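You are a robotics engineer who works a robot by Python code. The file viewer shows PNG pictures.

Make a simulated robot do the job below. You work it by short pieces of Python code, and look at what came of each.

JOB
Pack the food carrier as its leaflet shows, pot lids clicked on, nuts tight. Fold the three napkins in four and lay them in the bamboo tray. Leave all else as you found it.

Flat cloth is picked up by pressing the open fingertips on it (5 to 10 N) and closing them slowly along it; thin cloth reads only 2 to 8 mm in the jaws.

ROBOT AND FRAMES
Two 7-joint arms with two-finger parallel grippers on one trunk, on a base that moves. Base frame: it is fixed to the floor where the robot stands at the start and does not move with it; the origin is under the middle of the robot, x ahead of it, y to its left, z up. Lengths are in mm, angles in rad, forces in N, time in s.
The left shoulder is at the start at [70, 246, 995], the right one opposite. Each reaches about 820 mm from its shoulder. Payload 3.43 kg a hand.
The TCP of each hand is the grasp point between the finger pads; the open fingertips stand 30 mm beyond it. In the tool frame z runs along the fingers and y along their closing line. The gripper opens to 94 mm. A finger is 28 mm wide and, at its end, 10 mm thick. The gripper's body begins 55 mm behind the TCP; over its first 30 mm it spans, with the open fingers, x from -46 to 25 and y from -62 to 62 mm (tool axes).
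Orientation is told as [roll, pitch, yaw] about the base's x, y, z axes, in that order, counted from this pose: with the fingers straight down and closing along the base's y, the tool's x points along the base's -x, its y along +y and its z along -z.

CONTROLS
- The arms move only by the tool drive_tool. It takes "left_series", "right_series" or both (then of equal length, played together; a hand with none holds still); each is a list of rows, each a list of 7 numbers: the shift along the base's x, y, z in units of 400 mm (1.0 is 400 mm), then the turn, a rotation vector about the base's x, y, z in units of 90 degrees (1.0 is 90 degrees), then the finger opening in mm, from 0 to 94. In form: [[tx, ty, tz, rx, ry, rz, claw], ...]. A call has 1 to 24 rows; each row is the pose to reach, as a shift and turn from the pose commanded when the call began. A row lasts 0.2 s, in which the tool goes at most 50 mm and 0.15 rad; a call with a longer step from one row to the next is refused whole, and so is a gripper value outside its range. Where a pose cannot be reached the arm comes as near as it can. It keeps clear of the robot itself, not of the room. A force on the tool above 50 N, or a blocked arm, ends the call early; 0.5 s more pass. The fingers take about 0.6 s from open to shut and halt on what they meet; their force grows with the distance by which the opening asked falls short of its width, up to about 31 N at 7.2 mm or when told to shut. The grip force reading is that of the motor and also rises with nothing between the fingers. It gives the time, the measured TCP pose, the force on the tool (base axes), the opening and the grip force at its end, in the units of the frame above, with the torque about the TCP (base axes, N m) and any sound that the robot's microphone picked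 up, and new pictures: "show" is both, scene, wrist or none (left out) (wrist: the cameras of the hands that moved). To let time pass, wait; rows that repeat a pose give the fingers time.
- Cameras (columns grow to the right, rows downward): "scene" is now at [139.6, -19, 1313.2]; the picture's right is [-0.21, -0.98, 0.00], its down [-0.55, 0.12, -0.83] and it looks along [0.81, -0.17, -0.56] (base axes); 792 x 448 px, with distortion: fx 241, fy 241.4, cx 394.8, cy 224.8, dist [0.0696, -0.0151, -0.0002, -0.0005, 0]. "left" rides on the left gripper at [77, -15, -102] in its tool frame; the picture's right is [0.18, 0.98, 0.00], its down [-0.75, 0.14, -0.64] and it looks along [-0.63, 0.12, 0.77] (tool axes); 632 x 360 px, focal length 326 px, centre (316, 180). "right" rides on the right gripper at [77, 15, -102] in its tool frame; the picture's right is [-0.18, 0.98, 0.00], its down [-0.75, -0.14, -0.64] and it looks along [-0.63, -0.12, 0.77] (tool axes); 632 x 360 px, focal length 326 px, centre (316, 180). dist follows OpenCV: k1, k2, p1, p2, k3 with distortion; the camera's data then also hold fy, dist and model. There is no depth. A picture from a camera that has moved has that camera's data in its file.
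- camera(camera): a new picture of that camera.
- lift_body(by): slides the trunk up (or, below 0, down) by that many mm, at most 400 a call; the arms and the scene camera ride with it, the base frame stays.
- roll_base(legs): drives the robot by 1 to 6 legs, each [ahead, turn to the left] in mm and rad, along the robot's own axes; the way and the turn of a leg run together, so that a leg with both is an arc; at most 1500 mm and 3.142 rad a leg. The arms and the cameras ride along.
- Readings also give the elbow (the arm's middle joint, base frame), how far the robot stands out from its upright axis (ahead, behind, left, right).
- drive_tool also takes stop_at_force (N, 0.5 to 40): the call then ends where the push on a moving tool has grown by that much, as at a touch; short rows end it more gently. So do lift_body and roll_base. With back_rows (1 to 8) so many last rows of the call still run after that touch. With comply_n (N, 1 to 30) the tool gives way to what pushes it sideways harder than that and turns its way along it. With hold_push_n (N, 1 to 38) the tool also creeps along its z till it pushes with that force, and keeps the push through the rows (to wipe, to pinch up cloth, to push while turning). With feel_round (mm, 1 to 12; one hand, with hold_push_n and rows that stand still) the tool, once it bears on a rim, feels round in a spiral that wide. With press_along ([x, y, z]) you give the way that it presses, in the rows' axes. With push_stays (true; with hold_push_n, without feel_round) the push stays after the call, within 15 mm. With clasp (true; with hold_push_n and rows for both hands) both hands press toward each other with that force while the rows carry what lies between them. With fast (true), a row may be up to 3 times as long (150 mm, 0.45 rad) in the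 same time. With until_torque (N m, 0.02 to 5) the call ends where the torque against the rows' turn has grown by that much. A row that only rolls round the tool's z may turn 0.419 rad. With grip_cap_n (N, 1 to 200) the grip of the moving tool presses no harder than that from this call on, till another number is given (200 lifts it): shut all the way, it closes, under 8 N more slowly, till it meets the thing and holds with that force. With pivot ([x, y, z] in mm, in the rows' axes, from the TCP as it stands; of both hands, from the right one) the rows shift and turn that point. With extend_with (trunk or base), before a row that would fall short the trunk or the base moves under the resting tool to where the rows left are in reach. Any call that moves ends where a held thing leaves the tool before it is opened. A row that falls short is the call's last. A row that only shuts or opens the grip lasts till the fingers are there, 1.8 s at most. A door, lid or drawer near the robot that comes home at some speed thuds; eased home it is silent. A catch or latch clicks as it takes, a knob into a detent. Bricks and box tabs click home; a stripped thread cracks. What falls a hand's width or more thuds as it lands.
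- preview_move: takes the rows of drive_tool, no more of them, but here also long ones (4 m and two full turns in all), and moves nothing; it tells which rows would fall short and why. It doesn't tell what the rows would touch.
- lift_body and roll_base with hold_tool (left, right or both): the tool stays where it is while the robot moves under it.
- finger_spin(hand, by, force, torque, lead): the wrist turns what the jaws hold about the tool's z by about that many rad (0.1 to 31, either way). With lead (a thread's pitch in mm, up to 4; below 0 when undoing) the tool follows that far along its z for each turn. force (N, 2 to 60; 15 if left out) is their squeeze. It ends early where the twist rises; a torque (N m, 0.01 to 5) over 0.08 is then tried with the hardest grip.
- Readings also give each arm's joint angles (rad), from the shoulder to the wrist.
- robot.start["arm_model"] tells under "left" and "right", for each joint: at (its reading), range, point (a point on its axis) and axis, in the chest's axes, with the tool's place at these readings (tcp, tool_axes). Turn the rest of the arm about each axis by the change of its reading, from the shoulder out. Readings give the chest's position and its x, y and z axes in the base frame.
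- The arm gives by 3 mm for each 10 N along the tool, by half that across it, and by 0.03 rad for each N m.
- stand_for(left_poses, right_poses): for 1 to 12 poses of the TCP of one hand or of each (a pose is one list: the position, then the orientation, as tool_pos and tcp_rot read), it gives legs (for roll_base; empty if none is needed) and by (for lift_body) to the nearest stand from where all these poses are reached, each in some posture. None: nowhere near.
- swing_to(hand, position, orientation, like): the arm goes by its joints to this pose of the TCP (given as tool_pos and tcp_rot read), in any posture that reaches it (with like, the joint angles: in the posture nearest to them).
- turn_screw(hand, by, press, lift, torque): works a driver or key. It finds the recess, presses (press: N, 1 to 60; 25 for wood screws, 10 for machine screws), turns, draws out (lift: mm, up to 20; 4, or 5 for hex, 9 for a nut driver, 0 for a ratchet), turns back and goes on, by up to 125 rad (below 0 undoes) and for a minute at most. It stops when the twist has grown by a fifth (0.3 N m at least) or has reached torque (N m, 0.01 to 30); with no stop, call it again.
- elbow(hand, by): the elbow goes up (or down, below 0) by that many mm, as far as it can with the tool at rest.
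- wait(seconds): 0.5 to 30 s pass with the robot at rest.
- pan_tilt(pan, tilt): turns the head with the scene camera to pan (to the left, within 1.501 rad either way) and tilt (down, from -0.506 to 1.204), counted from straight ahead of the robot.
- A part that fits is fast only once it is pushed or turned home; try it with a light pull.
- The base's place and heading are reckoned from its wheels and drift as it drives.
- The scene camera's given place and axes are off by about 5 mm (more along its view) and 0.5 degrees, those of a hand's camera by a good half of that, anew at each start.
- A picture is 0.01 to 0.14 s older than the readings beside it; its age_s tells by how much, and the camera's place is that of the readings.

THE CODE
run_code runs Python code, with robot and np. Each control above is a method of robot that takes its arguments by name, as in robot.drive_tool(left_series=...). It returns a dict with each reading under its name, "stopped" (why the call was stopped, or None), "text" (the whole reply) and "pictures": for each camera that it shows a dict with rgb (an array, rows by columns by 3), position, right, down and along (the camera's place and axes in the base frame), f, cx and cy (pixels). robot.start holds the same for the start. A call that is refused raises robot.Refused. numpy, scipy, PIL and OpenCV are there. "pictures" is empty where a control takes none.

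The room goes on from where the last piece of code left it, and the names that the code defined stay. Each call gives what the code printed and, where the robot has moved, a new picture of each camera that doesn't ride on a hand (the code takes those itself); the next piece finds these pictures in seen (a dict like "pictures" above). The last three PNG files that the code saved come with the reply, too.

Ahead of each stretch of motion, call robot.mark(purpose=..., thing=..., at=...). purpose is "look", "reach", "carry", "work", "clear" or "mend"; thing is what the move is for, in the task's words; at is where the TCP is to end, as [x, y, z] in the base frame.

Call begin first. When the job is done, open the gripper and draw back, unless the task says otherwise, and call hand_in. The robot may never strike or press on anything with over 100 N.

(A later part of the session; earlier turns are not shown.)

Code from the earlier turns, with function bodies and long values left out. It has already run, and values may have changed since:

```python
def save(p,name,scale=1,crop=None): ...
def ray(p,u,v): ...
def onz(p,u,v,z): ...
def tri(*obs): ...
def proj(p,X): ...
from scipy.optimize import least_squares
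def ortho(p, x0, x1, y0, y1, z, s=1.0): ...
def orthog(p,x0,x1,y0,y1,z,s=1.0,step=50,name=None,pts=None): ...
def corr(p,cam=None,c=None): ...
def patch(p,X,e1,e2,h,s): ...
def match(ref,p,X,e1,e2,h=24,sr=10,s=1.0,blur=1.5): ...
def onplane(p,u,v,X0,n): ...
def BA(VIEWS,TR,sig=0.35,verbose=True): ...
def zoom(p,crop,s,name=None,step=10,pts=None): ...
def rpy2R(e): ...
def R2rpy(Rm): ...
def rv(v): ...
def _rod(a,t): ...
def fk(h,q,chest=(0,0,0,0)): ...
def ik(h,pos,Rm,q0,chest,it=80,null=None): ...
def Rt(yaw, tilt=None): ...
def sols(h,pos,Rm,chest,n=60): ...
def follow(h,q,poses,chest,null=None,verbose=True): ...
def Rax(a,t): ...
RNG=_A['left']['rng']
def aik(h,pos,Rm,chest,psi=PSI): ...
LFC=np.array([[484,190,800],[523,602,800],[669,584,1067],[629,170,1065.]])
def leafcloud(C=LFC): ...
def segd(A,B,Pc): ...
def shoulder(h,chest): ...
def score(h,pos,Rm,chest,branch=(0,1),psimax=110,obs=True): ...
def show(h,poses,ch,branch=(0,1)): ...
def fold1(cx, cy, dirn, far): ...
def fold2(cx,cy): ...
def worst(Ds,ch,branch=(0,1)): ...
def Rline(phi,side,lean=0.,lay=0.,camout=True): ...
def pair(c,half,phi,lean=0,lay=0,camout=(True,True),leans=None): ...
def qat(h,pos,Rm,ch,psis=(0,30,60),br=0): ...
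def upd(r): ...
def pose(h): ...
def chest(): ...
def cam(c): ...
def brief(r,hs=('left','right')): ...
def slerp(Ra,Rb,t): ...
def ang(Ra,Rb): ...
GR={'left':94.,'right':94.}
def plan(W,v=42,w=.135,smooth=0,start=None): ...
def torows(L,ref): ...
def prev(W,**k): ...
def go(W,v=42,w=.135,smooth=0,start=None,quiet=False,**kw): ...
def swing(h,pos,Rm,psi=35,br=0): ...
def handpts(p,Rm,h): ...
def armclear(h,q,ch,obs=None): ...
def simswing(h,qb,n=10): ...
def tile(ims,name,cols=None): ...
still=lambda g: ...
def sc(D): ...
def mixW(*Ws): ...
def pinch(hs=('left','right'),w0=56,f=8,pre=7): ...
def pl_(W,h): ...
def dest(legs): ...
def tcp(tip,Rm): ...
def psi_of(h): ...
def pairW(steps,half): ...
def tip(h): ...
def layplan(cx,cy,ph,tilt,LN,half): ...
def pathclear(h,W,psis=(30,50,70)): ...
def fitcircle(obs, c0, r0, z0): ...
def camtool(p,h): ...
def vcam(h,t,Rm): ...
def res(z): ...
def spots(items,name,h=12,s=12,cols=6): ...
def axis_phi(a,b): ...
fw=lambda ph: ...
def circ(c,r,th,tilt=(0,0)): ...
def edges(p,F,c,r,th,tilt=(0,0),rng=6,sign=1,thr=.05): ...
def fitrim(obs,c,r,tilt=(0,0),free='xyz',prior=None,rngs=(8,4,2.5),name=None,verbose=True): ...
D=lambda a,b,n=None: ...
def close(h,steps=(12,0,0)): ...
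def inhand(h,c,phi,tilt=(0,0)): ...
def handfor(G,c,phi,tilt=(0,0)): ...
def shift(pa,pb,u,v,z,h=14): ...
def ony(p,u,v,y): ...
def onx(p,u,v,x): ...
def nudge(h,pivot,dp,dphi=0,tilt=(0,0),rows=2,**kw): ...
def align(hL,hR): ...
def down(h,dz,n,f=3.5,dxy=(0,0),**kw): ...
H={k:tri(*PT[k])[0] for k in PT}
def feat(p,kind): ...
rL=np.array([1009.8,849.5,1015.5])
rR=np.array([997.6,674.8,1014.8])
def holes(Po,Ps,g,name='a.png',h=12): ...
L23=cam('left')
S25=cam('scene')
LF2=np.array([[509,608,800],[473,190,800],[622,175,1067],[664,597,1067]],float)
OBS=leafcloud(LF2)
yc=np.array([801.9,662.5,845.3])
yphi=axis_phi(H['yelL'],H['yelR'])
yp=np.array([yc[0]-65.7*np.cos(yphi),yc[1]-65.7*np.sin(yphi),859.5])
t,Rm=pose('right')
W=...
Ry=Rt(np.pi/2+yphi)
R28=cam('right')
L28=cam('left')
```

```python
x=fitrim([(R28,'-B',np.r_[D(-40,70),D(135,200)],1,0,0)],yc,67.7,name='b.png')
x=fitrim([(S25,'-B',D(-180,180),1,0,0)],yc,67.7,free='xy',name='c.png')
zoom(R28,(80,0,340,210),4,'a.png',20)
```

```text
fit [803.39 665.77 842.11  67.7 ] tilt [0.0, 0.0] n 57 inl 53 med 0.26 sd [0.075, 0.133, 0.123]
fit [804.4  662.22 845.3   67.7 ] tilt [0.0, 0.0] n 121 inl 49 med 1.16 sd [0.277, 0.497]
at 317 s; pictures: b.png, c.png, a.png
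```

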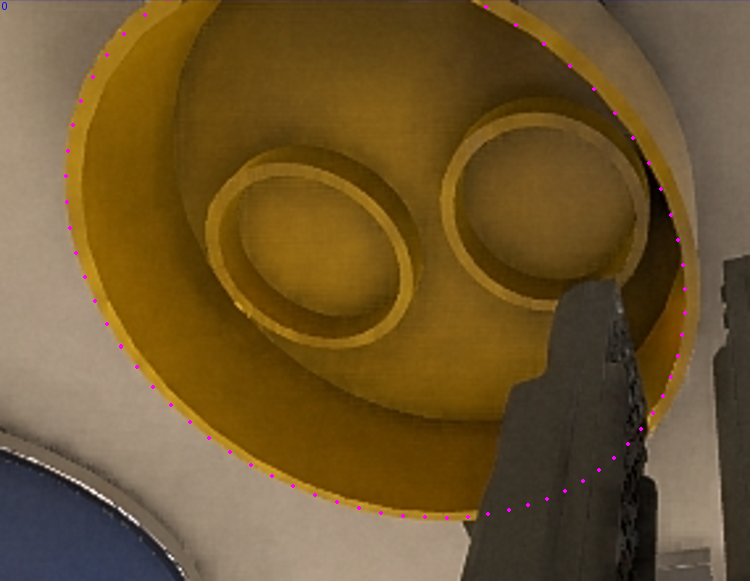

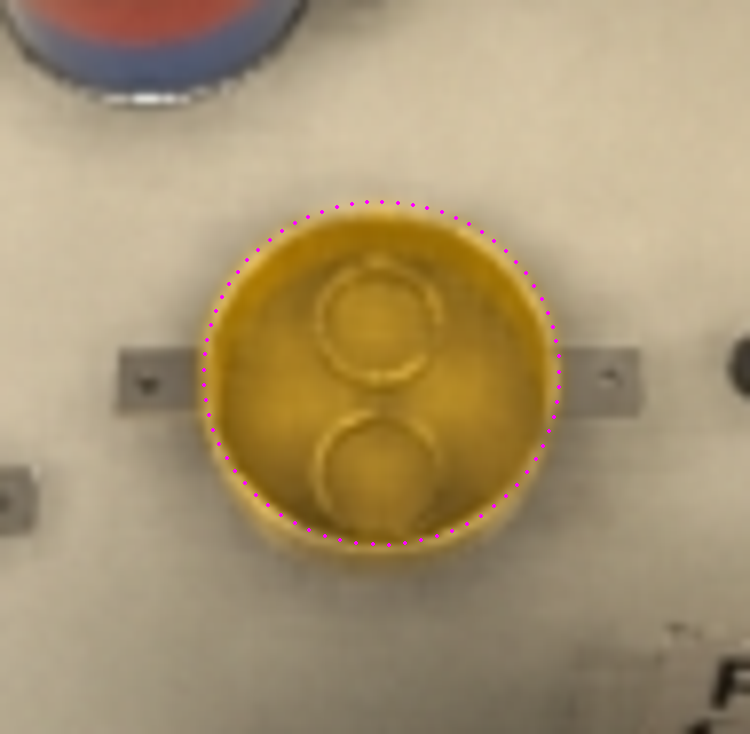

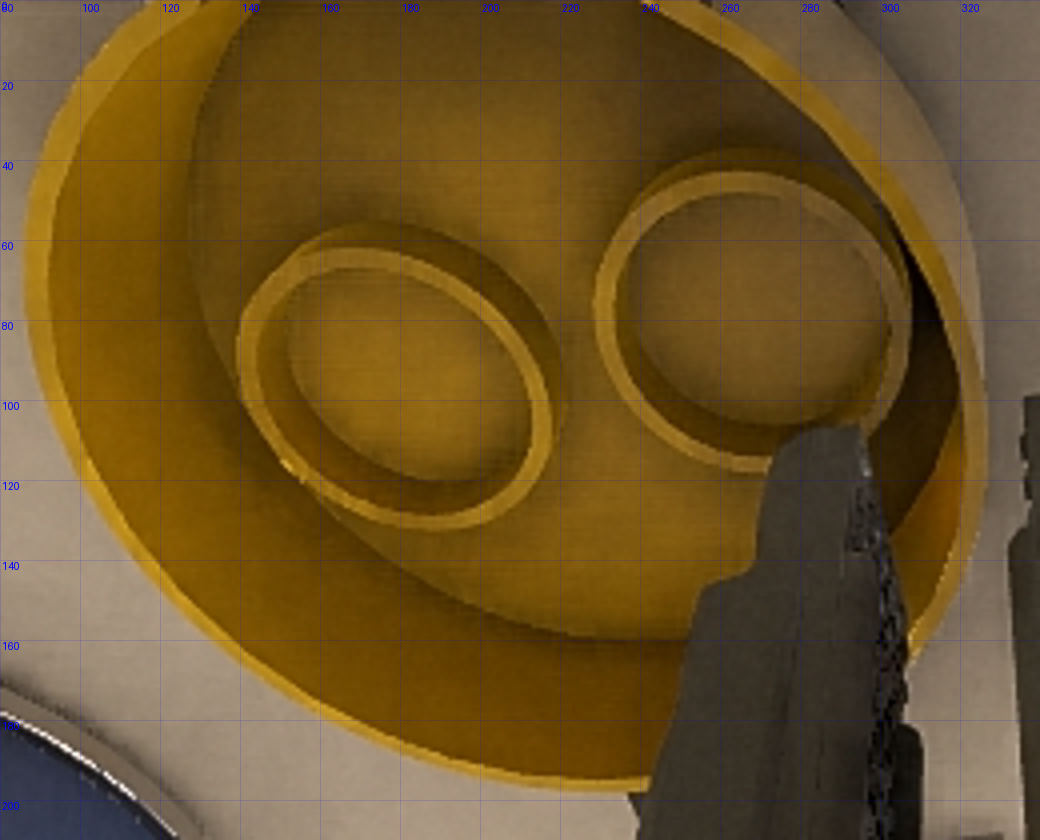

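```python
def fitpts(obs,c,r,free='xyz',tilt=(0,0),verbose=True):
    """obs: list of (pic, [(u,v),...], dr, dz): points on a circle"""
    x=np.array(list(c)+[r]+list(tilt),float); idx=['xyzrab'.index(k) for k in free]; th=np.linspace(0,2*np.pi,1441)
    def res(z):
        y=x.copy(); y[idx]=z; out=[]
        for p,P,dr,dz in obs:
            C=proj(p,circ(y[:3]+dz*rv([y[4],y[5],0])[:,2],y[3]+dr,th,y[4:])); m=C.mean(0)
            for q in np.array(P,float):
                i=np.linalg.norm(C[:-1]-q,axis=1).argmin(); tg=C[i+1]-C[i]; n=np.array([tg[1],-tg[0]])/np.linalg.norm(tg); n*=np.sign(n@(C[i]-m)); out.append(n@(q-C[i]))
        return np.array(out)
    s=least_squares(res,x[idx],diff_step=1e-5); x[idx]=s.x
    if verbose: print('fit',x[:4],np.round(x[4:],3).tolist(),'res',np.round(s.fun,1).tolist())
    return x
x=fitpts([(R28,[(86,70),(100,21),(103,122),(140,167),(180,188),(225,197.5),(327,112),(320,140),(300,36),(280,16.5),(254,0),(316,0)][:-1],0,0)],yc,67.7)
r1=fitpts([(R28,[(139,90),(170,61.5),(218,105),(188,132.5),(150,117),(200,73)],0,0)],[830,663,812],24,free='xyzr')
r2=fitpts([(R28,[(228,77),(265,42.7),(307.5,80),(265,118),(238,105),(240,52),(295,55)],0,0)],[774,663,812],24,free='xyzr')
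for z in (810,812,814):
    fitpts([(R28,[(139,90),(170,61.5),(218,105),(188,132.5),(150,117),(200,73)],0,0)],[830,663,z],24,free='xyr')
    fitpts([(R28,[(228,77),(265,42.7),(307.5,80),(265,118),(238,105),(240,52),(295,55)],0,0)],[774,663,z],24,free='xyr')
    fitpts([(R28,[(233.3,77),(265,48),(302,80),(265,114)],0,0)],[774,663,z],21,free='xyr')
```

```text
fit [799.6 663.5 845.8  67.7] [0.0, 0.0] res [0.3, -0.9, -0.8, 1.7, 0.5, 0.4, -0.2, -2.1, 1.6, 0.9, -0.5]
fit [1117.16  879.67  280.5    94.18] [0.0, 0.0] res [-0.7, 0.0, -0.1, -0.5, 1.2, 0.3]
fit [736.87 607.19 957.33   7.8 ] [0.0, 0.0] res [-0.1, 0.2, -0.1, -0.7, 0.9, -0.5, 0.3]
fit [834.31 666.54 810.    26.61] [0.0, 0.0] res [-0.7, 0.0, -0.1, -0.5, 1.2, 0.3]
fit [770.46 666.37 810.    26.56] [0.0, 0.0] res [-0.1, 0.2, -0.1, -0.7, 0.9, -0.5, 0.3]
fit [770.5  666.   810.    23.01] [0.0, 0.0] res [-0.2, 0.2, -0.1, 0.2]
fit [833.24 665.73 812.    26.36] [0.0, 0.0] res [-0.7, 0.0, -0.1, -0.5, 1.2, 0.3]
fit [770.01 665.57 812.    26.3 ] [0.0, 0.0] res [-0.1, 0.2, -0.1, -0.7, 0.9, -0.5, 0.3]
fit [770.05 665.2  812.    22.79] [0.0, 0.0] res [-0.2, 0.2, -0.1, 0.2]
fit [832.17 664.93 814.    26.1 ] [0.0, 0.0] res [-0.7, 0.0, -0.1, -0.5, 1.2, 0.3]
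fit [769.55 664.77 814.    26.05] [0.0, 0.0] res [-0.1, 0.2, -0.1, -0.7, 0.9, -0.5, 0.3]
fit [769.59 664.4  814.    22.56] [0.0, 0.0] res [-0.2, 0.2, -0.1, 0.2]
at 317 s; pictures: none, as the robot has not moved
```

```python
yc=np.array([800.3,663.3,845.6])
yp=np.array([yc[0]-65.7*np.cos(yphi),yc[1]-65.7*np.sin(yphi),859.8])
go({'right':[(yp+[0,0,28],Ry,17,1),(yp,Ry,17,3)]})
close('right',(10,0,0))
R29=cam('right'); L29=cam('left'); save(R29,'a.png')
x=fitrim([(R29,'-B',np.r_[D(-60,70)],1,0,0)],yc,67.7,free='xyz',prior={'z':(845.5,.5)})
t,Rm=pose('right'); print(Rm.T@(x[:3]-t))
spots([('L28',L28,*proj(L28,H['yelL'])[0]),('L29',L29,*proj(L28,H['yelL'])[0])],'b.png',h=14,s=14)
```

```text
t 318.6 stopped: None
  right [734.4, 662.9, 859.6] [0.004, -0.002, 1.578] F [-0.4, -0.4, 0.4] T [0.06, -0.06, 0.01] w 16.9 g 0.1 
     q [1.977, -0.286, 0.667, 2.07, -1.513, -0.579, 0.792] E [808.0, 519.0, 1344.0]
  > right joints allow a turn about the tool's z of: [1.396, -3.665]
t 319.3 stopped: None
  right [734.4, 663.0, 859.5] [0.002, -0.002, 1.578] F [-0.8, -0.3, 0.5] T [0.04, -0.12, 0.02] w 3.8 g 30.5 
     q [1.977, -0.288, 0.667, 2.07, -1.515, -0.579, 0.794] E [808.0, 519.0, 1344.0]
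  > right joints allow a turn about the tool's z of: [1.396, -3.665]
fit [797.79 663.93 845.85  67.7 ] tilt [0.0, 0.0] n 39 inl 39 med 0.1 sd [0.518, 0.222, 0.401]
[ -0.45 -63.43  13.52]
at 319 s; pictures: scene, a.png
```

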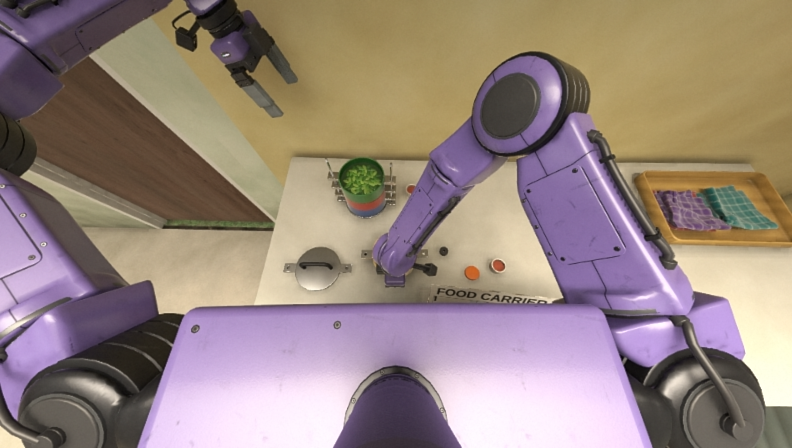

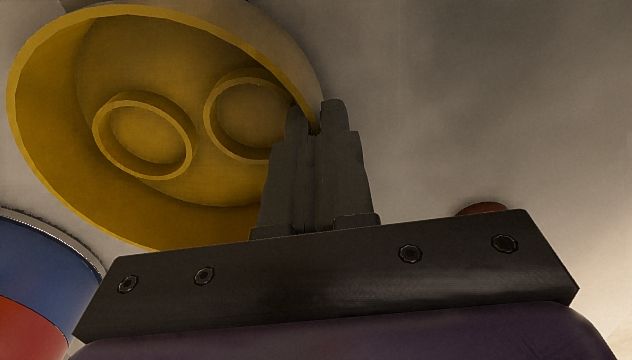

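```python
t,Rm=pose('right')
pT=np.array([939.4,765.2,1053.]); yT=1.490
W={'right':[(t+[0,0,25],Rm,0,2),(t+[35,20,110],Rm,0),(np.array([830,715,1070.]),Rt(1.54),0),(pT+[-35,-12,40],Rt(1.50),0),(pT+[0,0,32],Rt(yT),0,2),(pT+[0,0,12],Rt(yT),0,1),(pT,Rt(yT),0,1)]}
print(pathclear('right',W,(20,40,60)))
if prev(W):
    robot.mark(purpose='carry',thing='yellow tin onto the frame rods',at=[939.,766.,1007.])
    go(W,v=38,w=.11)
    L30=cam('left'); S27=cam('scene'); holes(L30,S27,17.5)
```

```text
[[47, 47, 47], [67, 67, 67], [152, 152, 152], [154, 154, 153], [154, 154, 152], [154, 154, 151], [154, 154, 150]]
preview 15 rows: every row is in reach
t 323.8 stopped: None
  right [939.0, 764.7, 1053.2] [0.002, 0.007, 1.494] F [-0.1, 0.0, -1.1] T [0.01, 0.1, 0.01] w 3.8 g 31.2 
     q [2.025, -0.129, 1.014, 1.36, -0.56, -1.349, 0.112] E [811.0, 481.0, 1368.0]
  > right joints allow a turn about the tool's z of: [1.571, -3.665]
[('oL', np.float64(261.7), np.float64(50.3)), ('oR', np.float64(268.9), np.float64(167.5)), ('sL', np.float64(324.3), np.float64(154.0)), ('sR', np.float64(391.1), np.float64(158.7))]
at 324 s; pictures: scene, a.png
```

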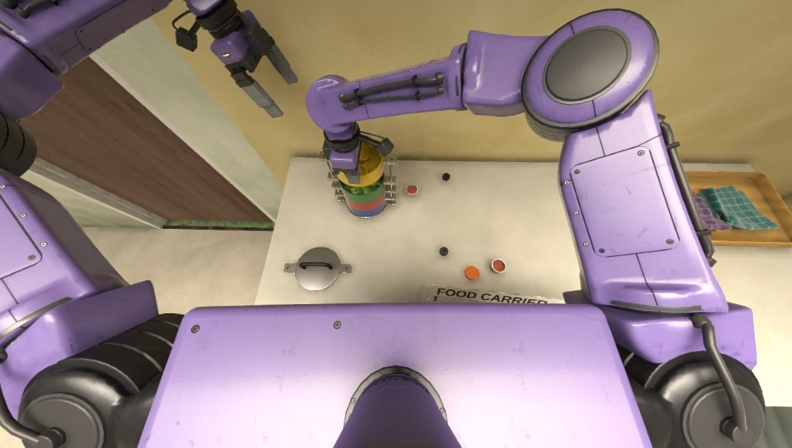

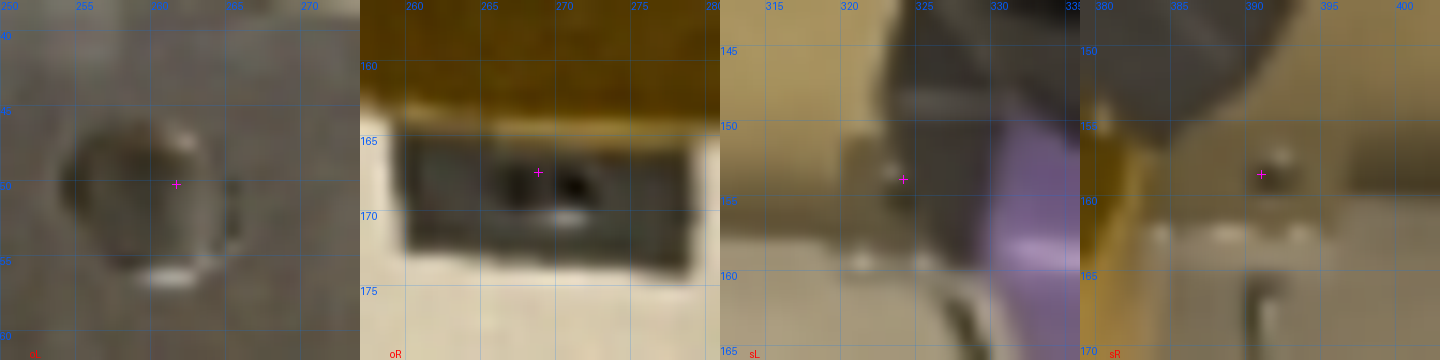

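```python
hL=tri((L30,259.9,51.4),(S27,323.9,154.4)); hR=tri((L30,269.3,168.7),(S27,391.5,158.7)); print(hL,hR)
c,dp,dphi=align(hL[0],hR[0])
print(onz(L30,259.9,51.4,1033.3)-rL, onz(L30,269.3,168.7,1032.8)-rR)
```

```text
(array([1008.07,  849.61, 1033.97]), [0.6, 0.6]) (array([ 997.67,  673.57, 1032.79]), [0.5, 0.5])
L [-1.73  0.11 18.47] R [ 0.07 -1.23 17.99] dp [  0.83   0.56 -18.23] dphi -0.0107 span 176.4
[-1.56 -0.93 17.8 ] [ 0.36 -1.94 18.  ]
at 324 s; pictures: none, as the robot has not moved
```

```python
nudge('right',c,[0.7,0.8,-3],-0.0107)
r=down('right',50,14,f=4.5)
L31=cam('left'); S28=cam('scene'); R31=cam('right'); holes(L31,S28,-28,h=20); save(L31,'b.png'); save(R31,'c.png')
```

```text
t 324.6 stopped: None
  right [940.1, 766.5, 1050.2] [-0.004, 0.005, 1.485] F [-0.4, -0.1, -1.4] T [0.02, 0.04, 0.02] w 3.8 g 30.6 
     q [2.021, -0.14, 1.009, 1.353, -0.565, -1.34, 0.117] E [811.0, 484.0, 1367.0]
  > right joints allow a turn about the tool's z of: [1.571, -3.665]
t 328.0 stopped: stopped in row 14 (right hand): the force on the tool changed by as much as was asked; the commanded pose now lies on the row's line, as far along as the tool got
  right [940.1, 767.0, 1006.5] [-0.004, 0.002, 1.485] F [0.2, -0.2, -1.6] T [0.04, 0.12, 0.01] w 3.8 g 31.4 
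     q [1.937, -0.162, 0.969, 1.337, -0.651, -1.26, 0.11] E [818.0, 490.0, 1343.0]
  > right joints allow a turn about the tool's z of: [1.396, -3.491]
  > stopped in row 14 (right hand): the force on the tool changed by as much as was asked; the commanded pose now lies on the row's line, as far along as the tool got
[('oL', np.float64(269.1), np.float64(16.8)), ('oR', np.float64(273.4), np.float64(139.3)), ('sL', np.float64(328.6), np.float64(165.0)), ('sR', np.float64(391.3), np.float64(169.4))]
at 328 s; pictures: scene, a.png, b.png, c.png
```

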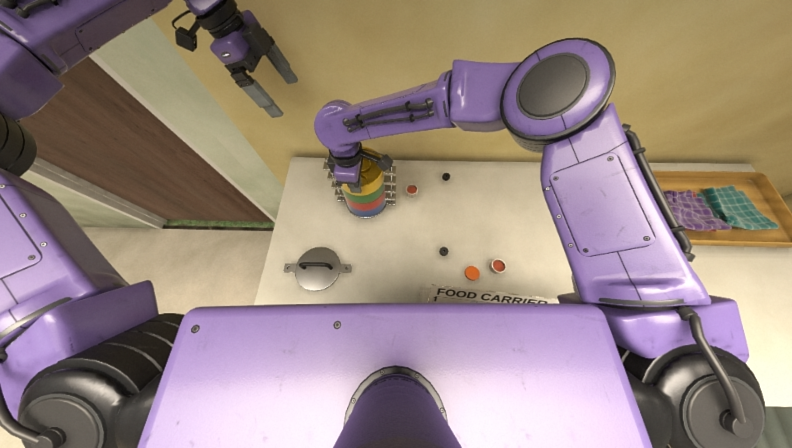

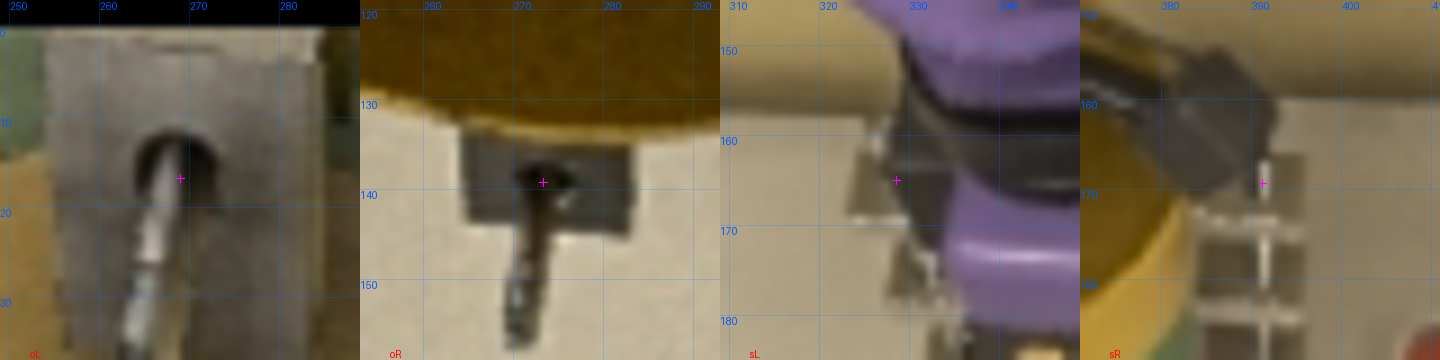

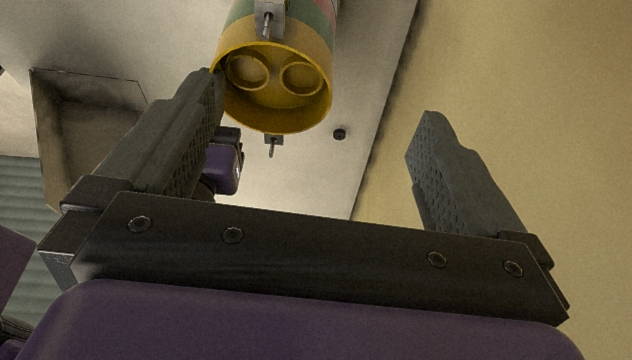

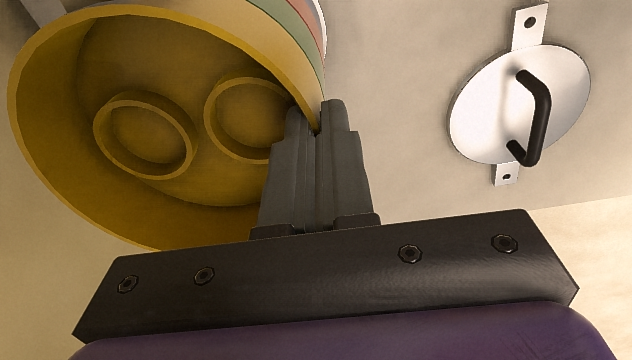

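```python
zoom(L31,(200,20,350,145),8,'a.png',10)
tile([zoom(L23,(292,76,330,110),18,None,5),zoom(S25,(398,177,426,202),24,None,5)],'b.png')
tile([zoom(S25,(456,252,512,286),14,None,5),zoom(R28,(425,148,497,208),9,None,10)],'c.png')
```

```text
at 328 s; pictures: a.png, b.png, c.png
```

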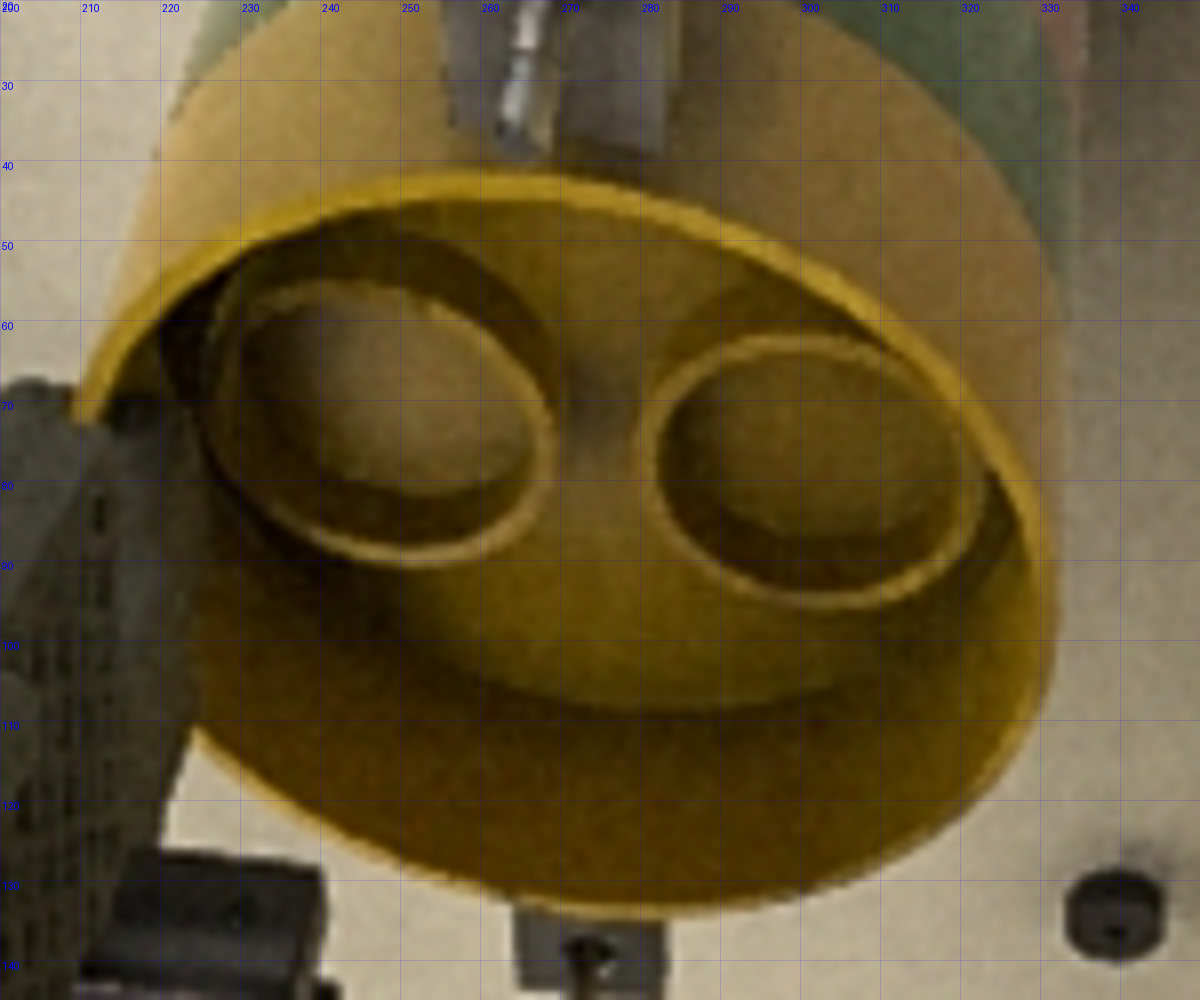

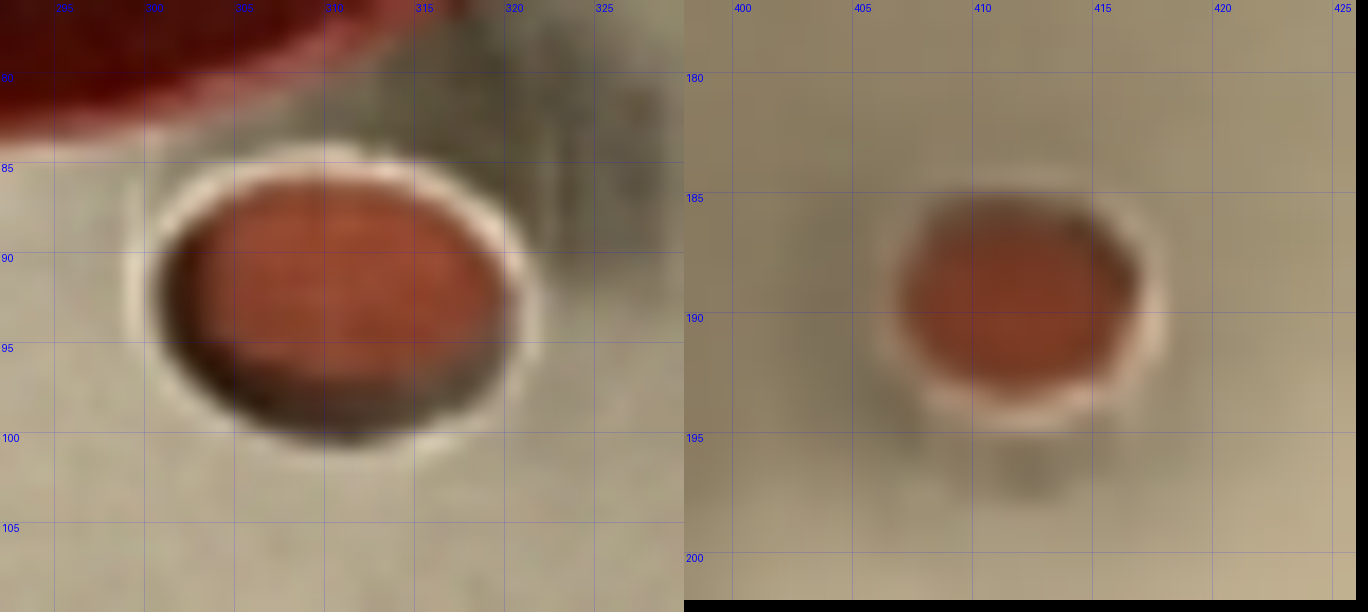

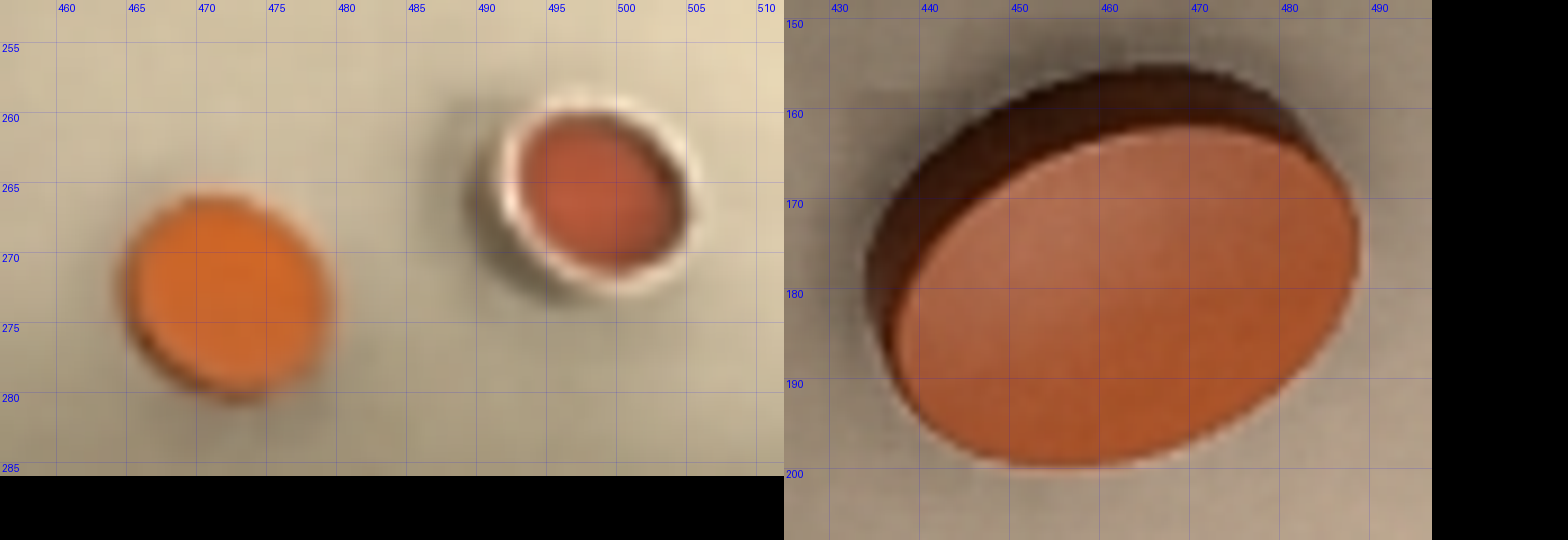

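```python
p1=fitpts([(L23,[(299,92),(310,84),(322,93),(311,101.7),(302,87),(319,87.5),(303,99),(318.5,99.5)],0,0),(S25,[(406,189.5),(412,184.2),(418.2,189.5),(412,194.9)],0,0)],[1031,606,825],20,free='xyzr')
p2=fitpts([(S25,[(491.7,264.5),(498,258.6),(506.4,266.5),(499.8,273),(503.8,261.2),(494,270.2)],0,0)],[767,340,p1[2]],20,free='xyr')
lidtop=[(437.3,186),(469,161.7),(489,174),(456,200.3),(447,169),(482,164.5),(479,191),(441,196)]
lidbot=[(434,179),(467,155),(445,162.5),(479,159.5),(455,157)]
l1=fitpts([(R28,lidbot,0,0)],[629,780,800],22,free='xyr')
l1t=fitpts([(R28,lidtop,0,0)],[l1[0],l1[1],809],l1[3],free='xyz')
l1t=fitpts([(R28,lidtop,0,0)],[l1[0],l1[1],809],l1[3],free='xyr')
l2=fitpts([(S25,[(465.3,271.5),(471,265.8),(479.6,273.5),(473,280),(477,268)],0,0)],[760,405,809],22,free='xyr')
zoom(R31,(85,60,290,190),6,'a.png',10)
```

```text
fit [1036.1   603.75  824.46   20.67] [0.0, 0.0] res [-0.1, 0.2, -0.1, 0.2, -0.4, -0.0, -0.0, -0.0, 0.3, -0.0, -0.0, 0.5]
fit [768.79 351.76 824.46  21.6 ] [0.0, 0.0] res [-0.1, 0.1, -0.1, 0.1, 0.0, 0.1]
fit [633.3  779.   800.    20.64] [0.0, 0.0] res [0.1, 0.4, -0.4, -0.2, 0.1]
fit [634.99 775.2  813.24  20.64] [0.0, 0.0] res [-0.6, -0.0, 0.3, 0.4, 0.3, -0.0, -0.7, 0.5]
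fit [633.18 779.17 809.    21.07] [0.0, 0.0] res [-0.6, -0.0, 0.3, 0.4, 0.3, -0.0, -0.7, 0.5]
fit [750.16 428.12 809.    21.43] [0.0, 0.0] res [-0.0, 0.0, -0.1, 0.0, 0.1]
at 328 s; pictures: a.png
```

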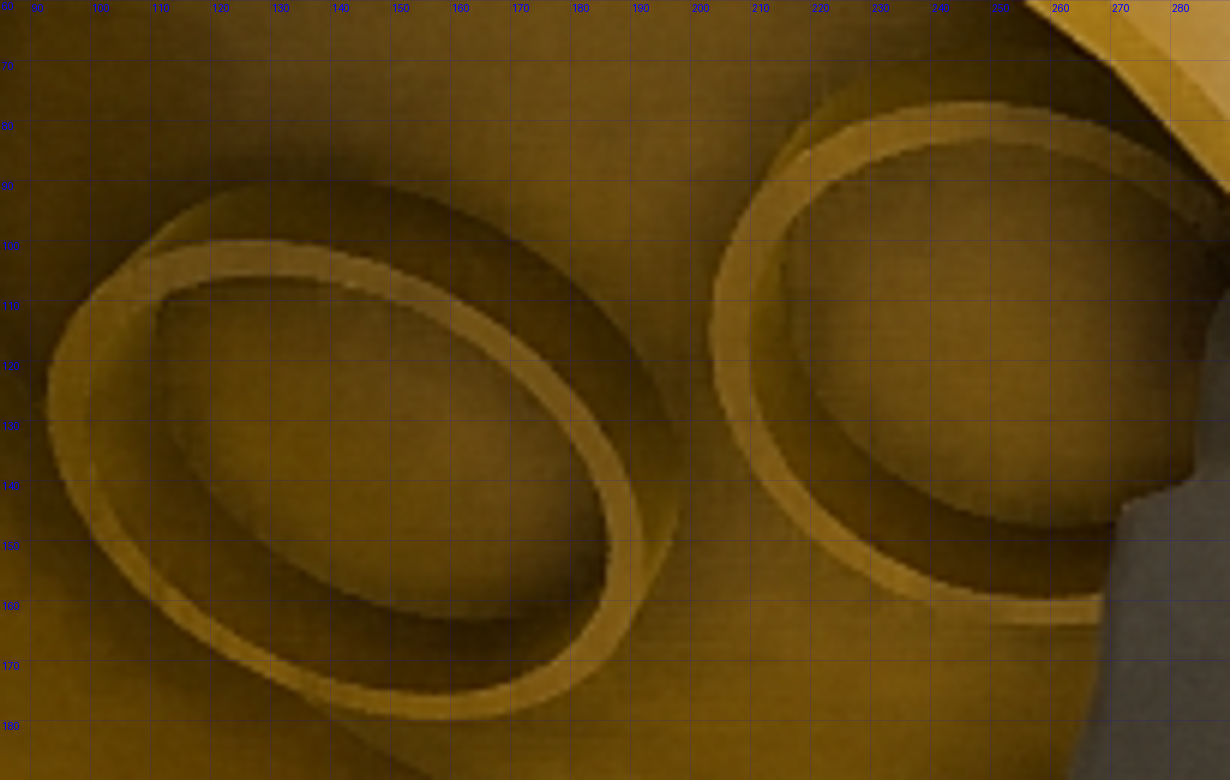

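```python
rF=fitpts([(R31,[(92.5,127),(126,99.8),(192,150),(158,180),(110,161),(165,111),(100,109.5),(183,170)],0,0),(L31,[(279.5,77),(301,61.6),(323.3,81),(303,96),(286,90)],0,0)],[1034.6,760,963],25.8,free='xyzr')
rFi=fitpts([(R31,[(99.5,128),(128,106),(186,150),(158,175)],0,0)],rF[:3],22.4,free='r')
rN=fitpts([(R31,[(203,115),(248,76.6),(258,164),(220,149),(218,85.5)],0,0),(L31,[(243,55),(269.3,76),(251,91),(262,87)],0,0)],[972.6,764,963],rF[3],free='xyz')
fl=fitpts([(R31,[(112,115),(130,151),(163,163),(145,160)],0,0)],[rF[0],rF[1],951],rFi[3],free='z')
print('mid',(rF+rN)[:3]/2,np.linalg.norm((rF-rN)[:2]),np.arctan2(*(rF-rN)[1::-1]))
def Rl(yaw,lean): return Rt(yaw)@rv([0,-lean,0])   # lean>0: body leans to the camera side
print(Rl(0,.25)[:,2])
ch=chest()
for nm,P in (('far',[1034.6,760,966]),('near',[972.6,764,966]),('pot1',[1036,604,814]),('pot2',[769,352,814]),('lid2',[750,428,802])):
    for lean in (0,.2):
        print(nm,lean,[(round(y,2),round(float(score('right',np.array(P)-30*Rl(y,lean)[:,2],Rl(y,lean),ch,branch=(0,))[0]),2)) for y in (-.4,-.07,.3,.8,1.57,2.3,3.07)])
print(RNG)
```

```text
fit [1034.2   759.47  963.54   25.29] [0.0, 0.0] res [-0.2, -0.0, 0.4, 0.7, 0.8, 1.0, -0.7, -1.2, -0.4, -0.3, 0.3, 0.2, 0.1]
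fit [1034.2   759.47  963.54   22.02] [0.0, 0.0] res [-0.3, -0.1, 0.5, -0.0]
fit [972.27 763.7  964.07  25.29] [0.0, 0.0] res [0.1, 0.0, 0.1, -0.1, 0.0, -0.0, 0.3, 0.6, -0.9]
fit [1034.2   759.47  951.69   22.02] [0.0, 0.0] res [-1.4, -0.0, 0.2, 0.8]
mid [1003.24  761.59  963.81] 62.07489480812934 -0.06809106357278481
[ 0.25  0.   -0.97]
far 0 [(-0.4, 0.23), (-0.07, 0.23), (0.3, 0.23), (0.8, 0.23), (1.57, 0.23), (2.3, 0.23), (3.07, 0.23)]
far 0.2 [(-0.4, 0.27), (-0.07, 0.33), (0.3, 0.39), (0.8, 0.44), (1.57, 0.41), (2.3, 0.26), (3.07, -1.0)]
near 0 [(-0.4, 0.37), (-0.07, 0.37), (0.3, 0.37), (0.8, 0.37), (1.57, 0.37), (2.3, 0.37), (3.07, 0.37)]
near 0.2 [(-0.4, 0.36), (-0.07, 0.41), (0.3, 0.47), (0.8, 0.52), (1.57, 0.52), (2.3, 0.43), (3.07, 0.28)]
pot1 0 [(-0.4, 0.65), (-0.07, 0.65), (0.3, 0.65), (0.8, 0.65), (1.57, 0.65), (2.3, 0.65), (3.07, 0.65)]
pot1 0.2 [(-0.4, 0.7), (-0.07, 0.75), (0.3, 0.78), (0.8, 0.81), (1.57, 0.77), (2.3, 0.64), (3.07, 0.42)]
pot2 0 [(-0.4, 0.24), (-0.07, 0.24), (0.3, 0.24), (0.8, 0.24), (1.57, 0.24), (2.3, 0.24), (3.07, 0.24)]
pot2 0.2 [(-0.4, 0.15), (-0.07, 0.15), (0.3, 0.17), (0.8, 0.21), (1.57, 0.3), (2.3, 0.36), (3.07, 0.37)]
lid2 0 [(-0.4, 0.2), (-0.07, 0.2), (0.3, 0.2), (0.8, 0.2), (1.57, 0.2), (2.3, 0.2), (3.07, 0.2)]
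lid2 0.2 [(-0.4, 0.13), (-0.07, 0.12), (0.3, 0.12), (0.8, 0.15), (1.57, 0.22), (2.3, 0.29), (3.07, 0.33)]
[[-1.15  2.97]
 [-0.4   2.57]
 [-2.57  2.57]
 [ 0.03  2.51]
 [-2.86  2.86]
 [-2.86  2.86]
 [-3.    3.  ]]
at 328 s; pictures: none, as the robot has not moved
```

```python
t,Rm=pose('right')
R1=Rl(1.57,.2); z1=R1[:,2]
g1=np.array([1036.1,603.8,816.5])-30*z1
W0={'right':[(t+[0,0,-.5],Rm,4,1),(t+[0,0,-.5],Rm,17,2),(t+[0,0,25],Rm,17,1)]}
W1={'right':[(t+[-3,-20,45],Rm,18,1),(np.array([940,650,1045.]),Rl(1.53,.08),24),(np.array([985,575,985.]),Rl(1.57,.17),50),(g1-45*z1,R1,58)]}
if prev(mixW(W0,W1)):
    robot.mark(purpose='clear',thing='yellow tin',at=[float(t[0]),float(t[1]),float(t[2]+25)])
    go(W0,quiet=True)
    robot.mark(purpose='reach',thing='first pot',at=g1.tolist())
    go(W1,smooth=1)
    R32=cam('right'); L32=cam('left'); S29=cam('scene'); save(R32,'a.png'); save(L32,'b.png'); print(proj(R32,p1[:3]))
```

```text
preview 14 rows: every row is in reach
t 332.2 stopped: None
  right [1035.7, 588.2, 889.5] [0.0, -0.195, 1.566] F [-0.5, -0.5, 1.6] T [0.01, -0.09, 0.0] w 58.3 g 0.1 
     q [1.618, 0.321, 0.93, 1.285, -0.892, -0.984, -0.524] E [833.0, 350.0, 1253.0]
  > right joints allow a turn about the tool's z of: [4.538, -2.618]
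[[316.01  98.11]]
at 332 s; pictures: scene, a.png, b.png
```

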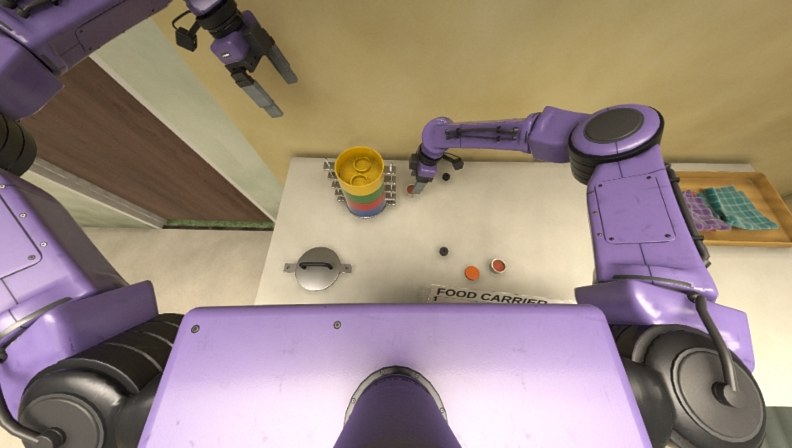

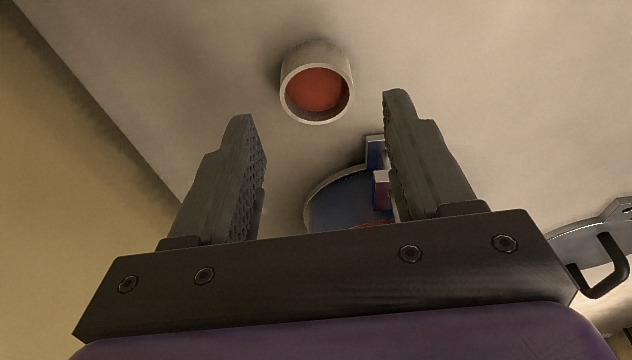

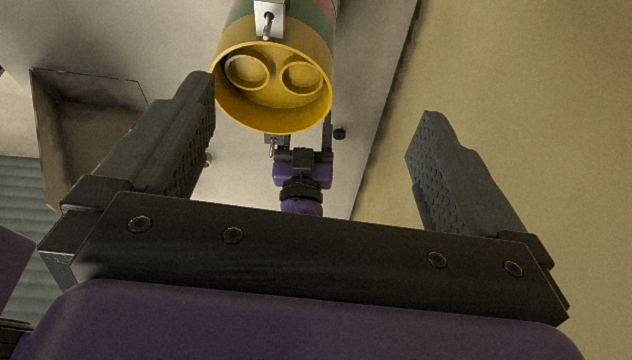

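```python
zoom(R32,(265,28,370,135),9,'a.png',10)
zoom(S29,(370,120,470,215),9,'b.png',10)
```

```text
at 332 s; pictures: a.png, b.png
```

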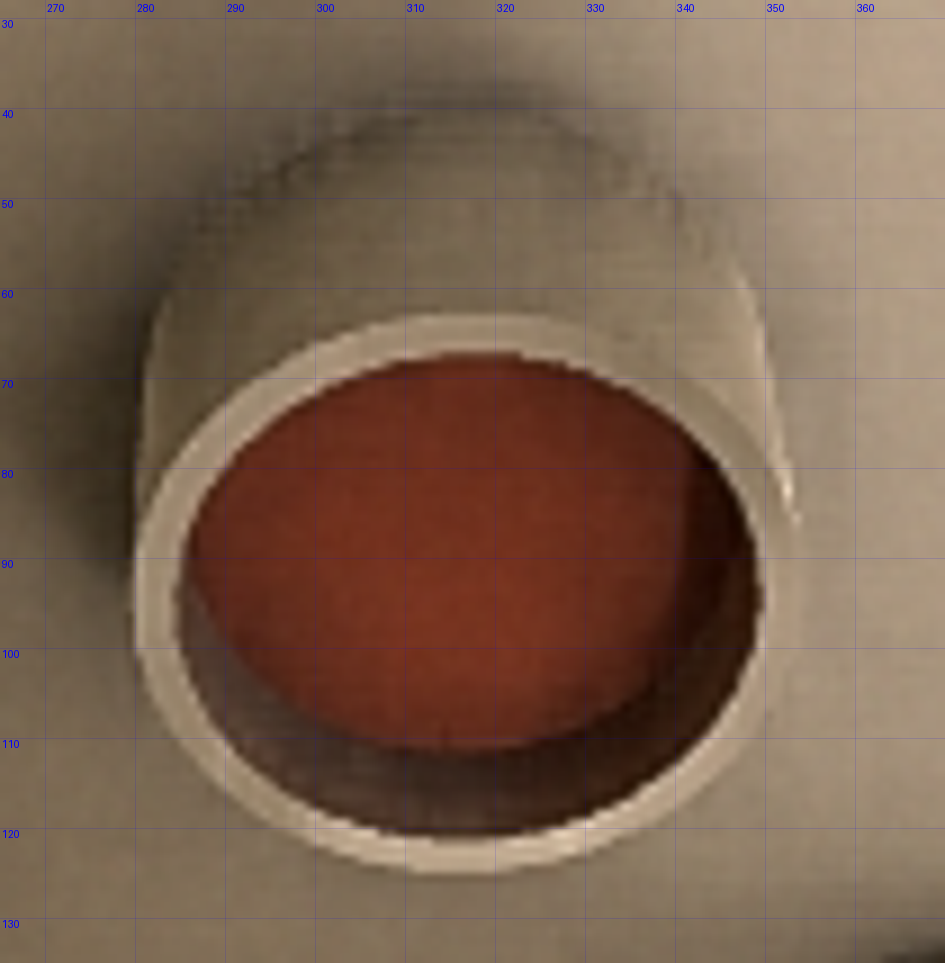

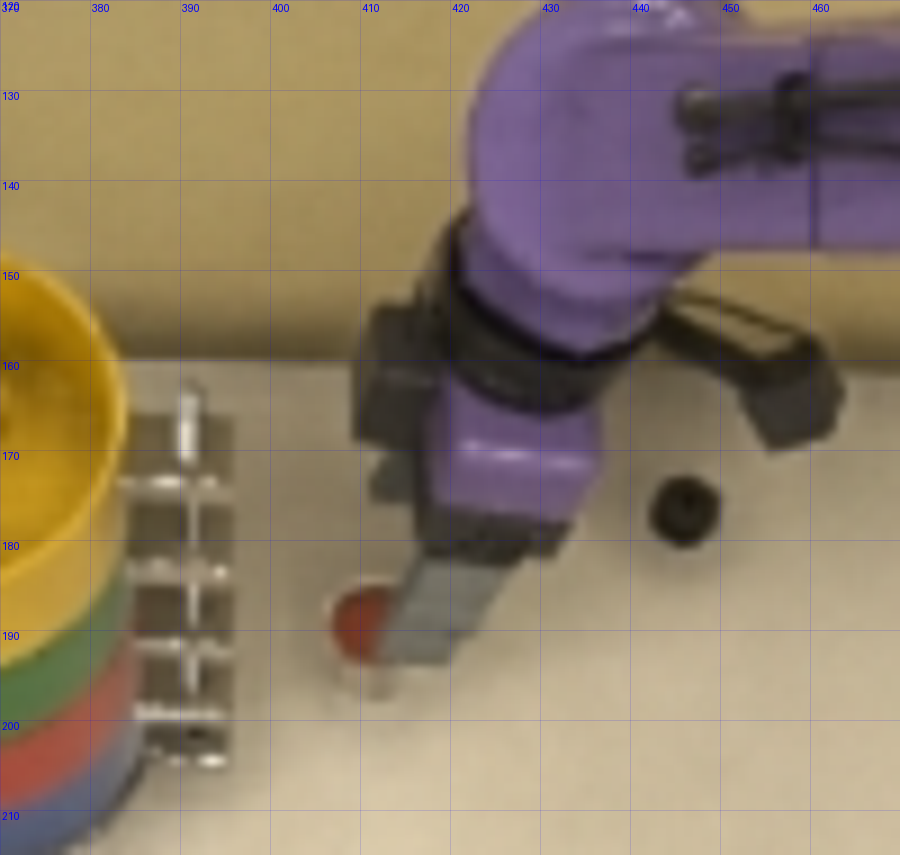

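```python
top=[(280,95),(317,62.7),(354.3,95),(316,125.3),(290,73.3),(340,70),(340,117.3),(291,115.5)]
bot=[(317,39.5),(300,43.5),(290,51),(340,50),(330,42.5)]
a=fitpts([(R32,top,0,0),(R32,bot,0,-24.5)],p1[:3],20.7,free='xyr')
for z in (822,823,824,825,826):
    a=fitpts([(R32,top,0,0),(R32,bot,0,800-z)],[p1[0],p1[1],z],20.7,free='xyr')
a=fitpts([(R32,top,0,0),(L23,[(299,92),(310,84),(322,93),(311,101.7),(302,87),(319,87.5),(303,99),(318.5,99.5)],0,0),(S25,[(406,189.5),(412,184.2),(418.2,189.5),(412,194.9)],0,0)],[1031,606,825],20,free='xyzr')
fitpts([(R32,[(284.6,95),(317,67),(349.7,95),(316,121.3)],0,0)],a[:3],18,free='r')
```

```text
fit [1035.42  603.04  824.46   20.58] [0.0, 0.0] res [0.2, 1.0, 0.7, 0.5, 0.5, -0.0, -0.2, -0.7, 0.1, -0.3, -0.4, -1.2, -0.3]
fit [1035.56  604.32  822.     21.17] [0.0, 0.0] res [-0.3, -0.4, 0.2, 0.9, -0.7, -1.3, 0.0, -0.6, 1.3, 0.8, 0.2, -0.6, 0.7]
fit [1035.5   603.8   823.     20.93] [0.0, 0.0] res [-0.1, 0.1, 0.4, 0.7, -0.2, -0.8, -0.0, -0.6, 0.8, 0.4, -0.0, -0.8, 0.3]
fit [1035.44  603.28  824.     20.69] [0.0, 0.0] res [0.1, 0.7, 0.6, 0.6, 0.3, -0.3, -0.1, -0.7, 0.3, -0.0, -0.3, -1.1, -0.1]
fit [1035.38  602.75  825.     20.45] [0.0, 0.0] res [0.3, 1.3, 0.8, 0.4, 0.8, 0.2, -0.2, -0.7, -0.2, -0.5, -0.6, -1.3, -0.5]
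fit [1035.32  602.21  826.     20.22] [0.0, 0.0] res [0.5, 1.8, 1.0, 0.3, 1.2, 0.7, -0.3, -0.8, -0.7, -0.9, -0.8, -1.4, -0.9]
fit [1035.42  603.25  823.93   20.77] [0.0, 0.0] res [-0.0, 0.4, 0.4, 0.6, 0.1, -0.5, -0.2, -0.7, -0.5, 0.1, 0.2, 0.2, -0.7, 0.1, -0.2, 0.1, 0.4, 0.2, -0.2, 0.2]
fit [1035.42  603.25  823.93   18.34] [0.0, 0.0] res [-0.3, 0.4, 0.2, -0.3]
at 332 s; pictures: none, as the robot has not moved
```

```python
g1=np.array([1035.4,603.4,816.3])-30*z1
go({'right':[(g1-18*z1,R1,54,1),(g1,R1,52,2)]})
r=upd(robot.drive_tool(right_series=[still(0),still(0)],grip_cap_n=12)); GR['right']=0; brief(r,['right'])
R33=cam('right'); zoom(R33,(230,50,410,200),6,'a.png',10)
```

```text
t 333.4 stopped: None
  right [1036.0, 598.2, 846.0] [-0.002, -0.204, 1.574] F [-1.0, -0.5, 1.7] T [0.01, -0.15, -0.02] w 53.4 g 0.0 
     q [1.511, 0.253, 0.922, 1.162, -0.901, -0.927, -0.59] E [835.0, 370.0, 1223.0]
  > right joints allow a turn about the tool's z of: [4.538, -2.443]
t 334.7 stopped: None
  right [1036.1, 598.3, 845.8] [-0.002, -0.204, 1.574] F [-1.0, -0.6, 1.9] T [0.02, -0.13, 0.0] w 40.3 g 10.9 
     q [1.511, 0.251, 0.922, 1.161, -0.901, -0.927, -0.59] E [835.0, 370.0, 1223.0]
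  > right joints allow a turn about the tool's z of: [4.538, -2.443]
at 335 s; pictures: scene, a.png
```

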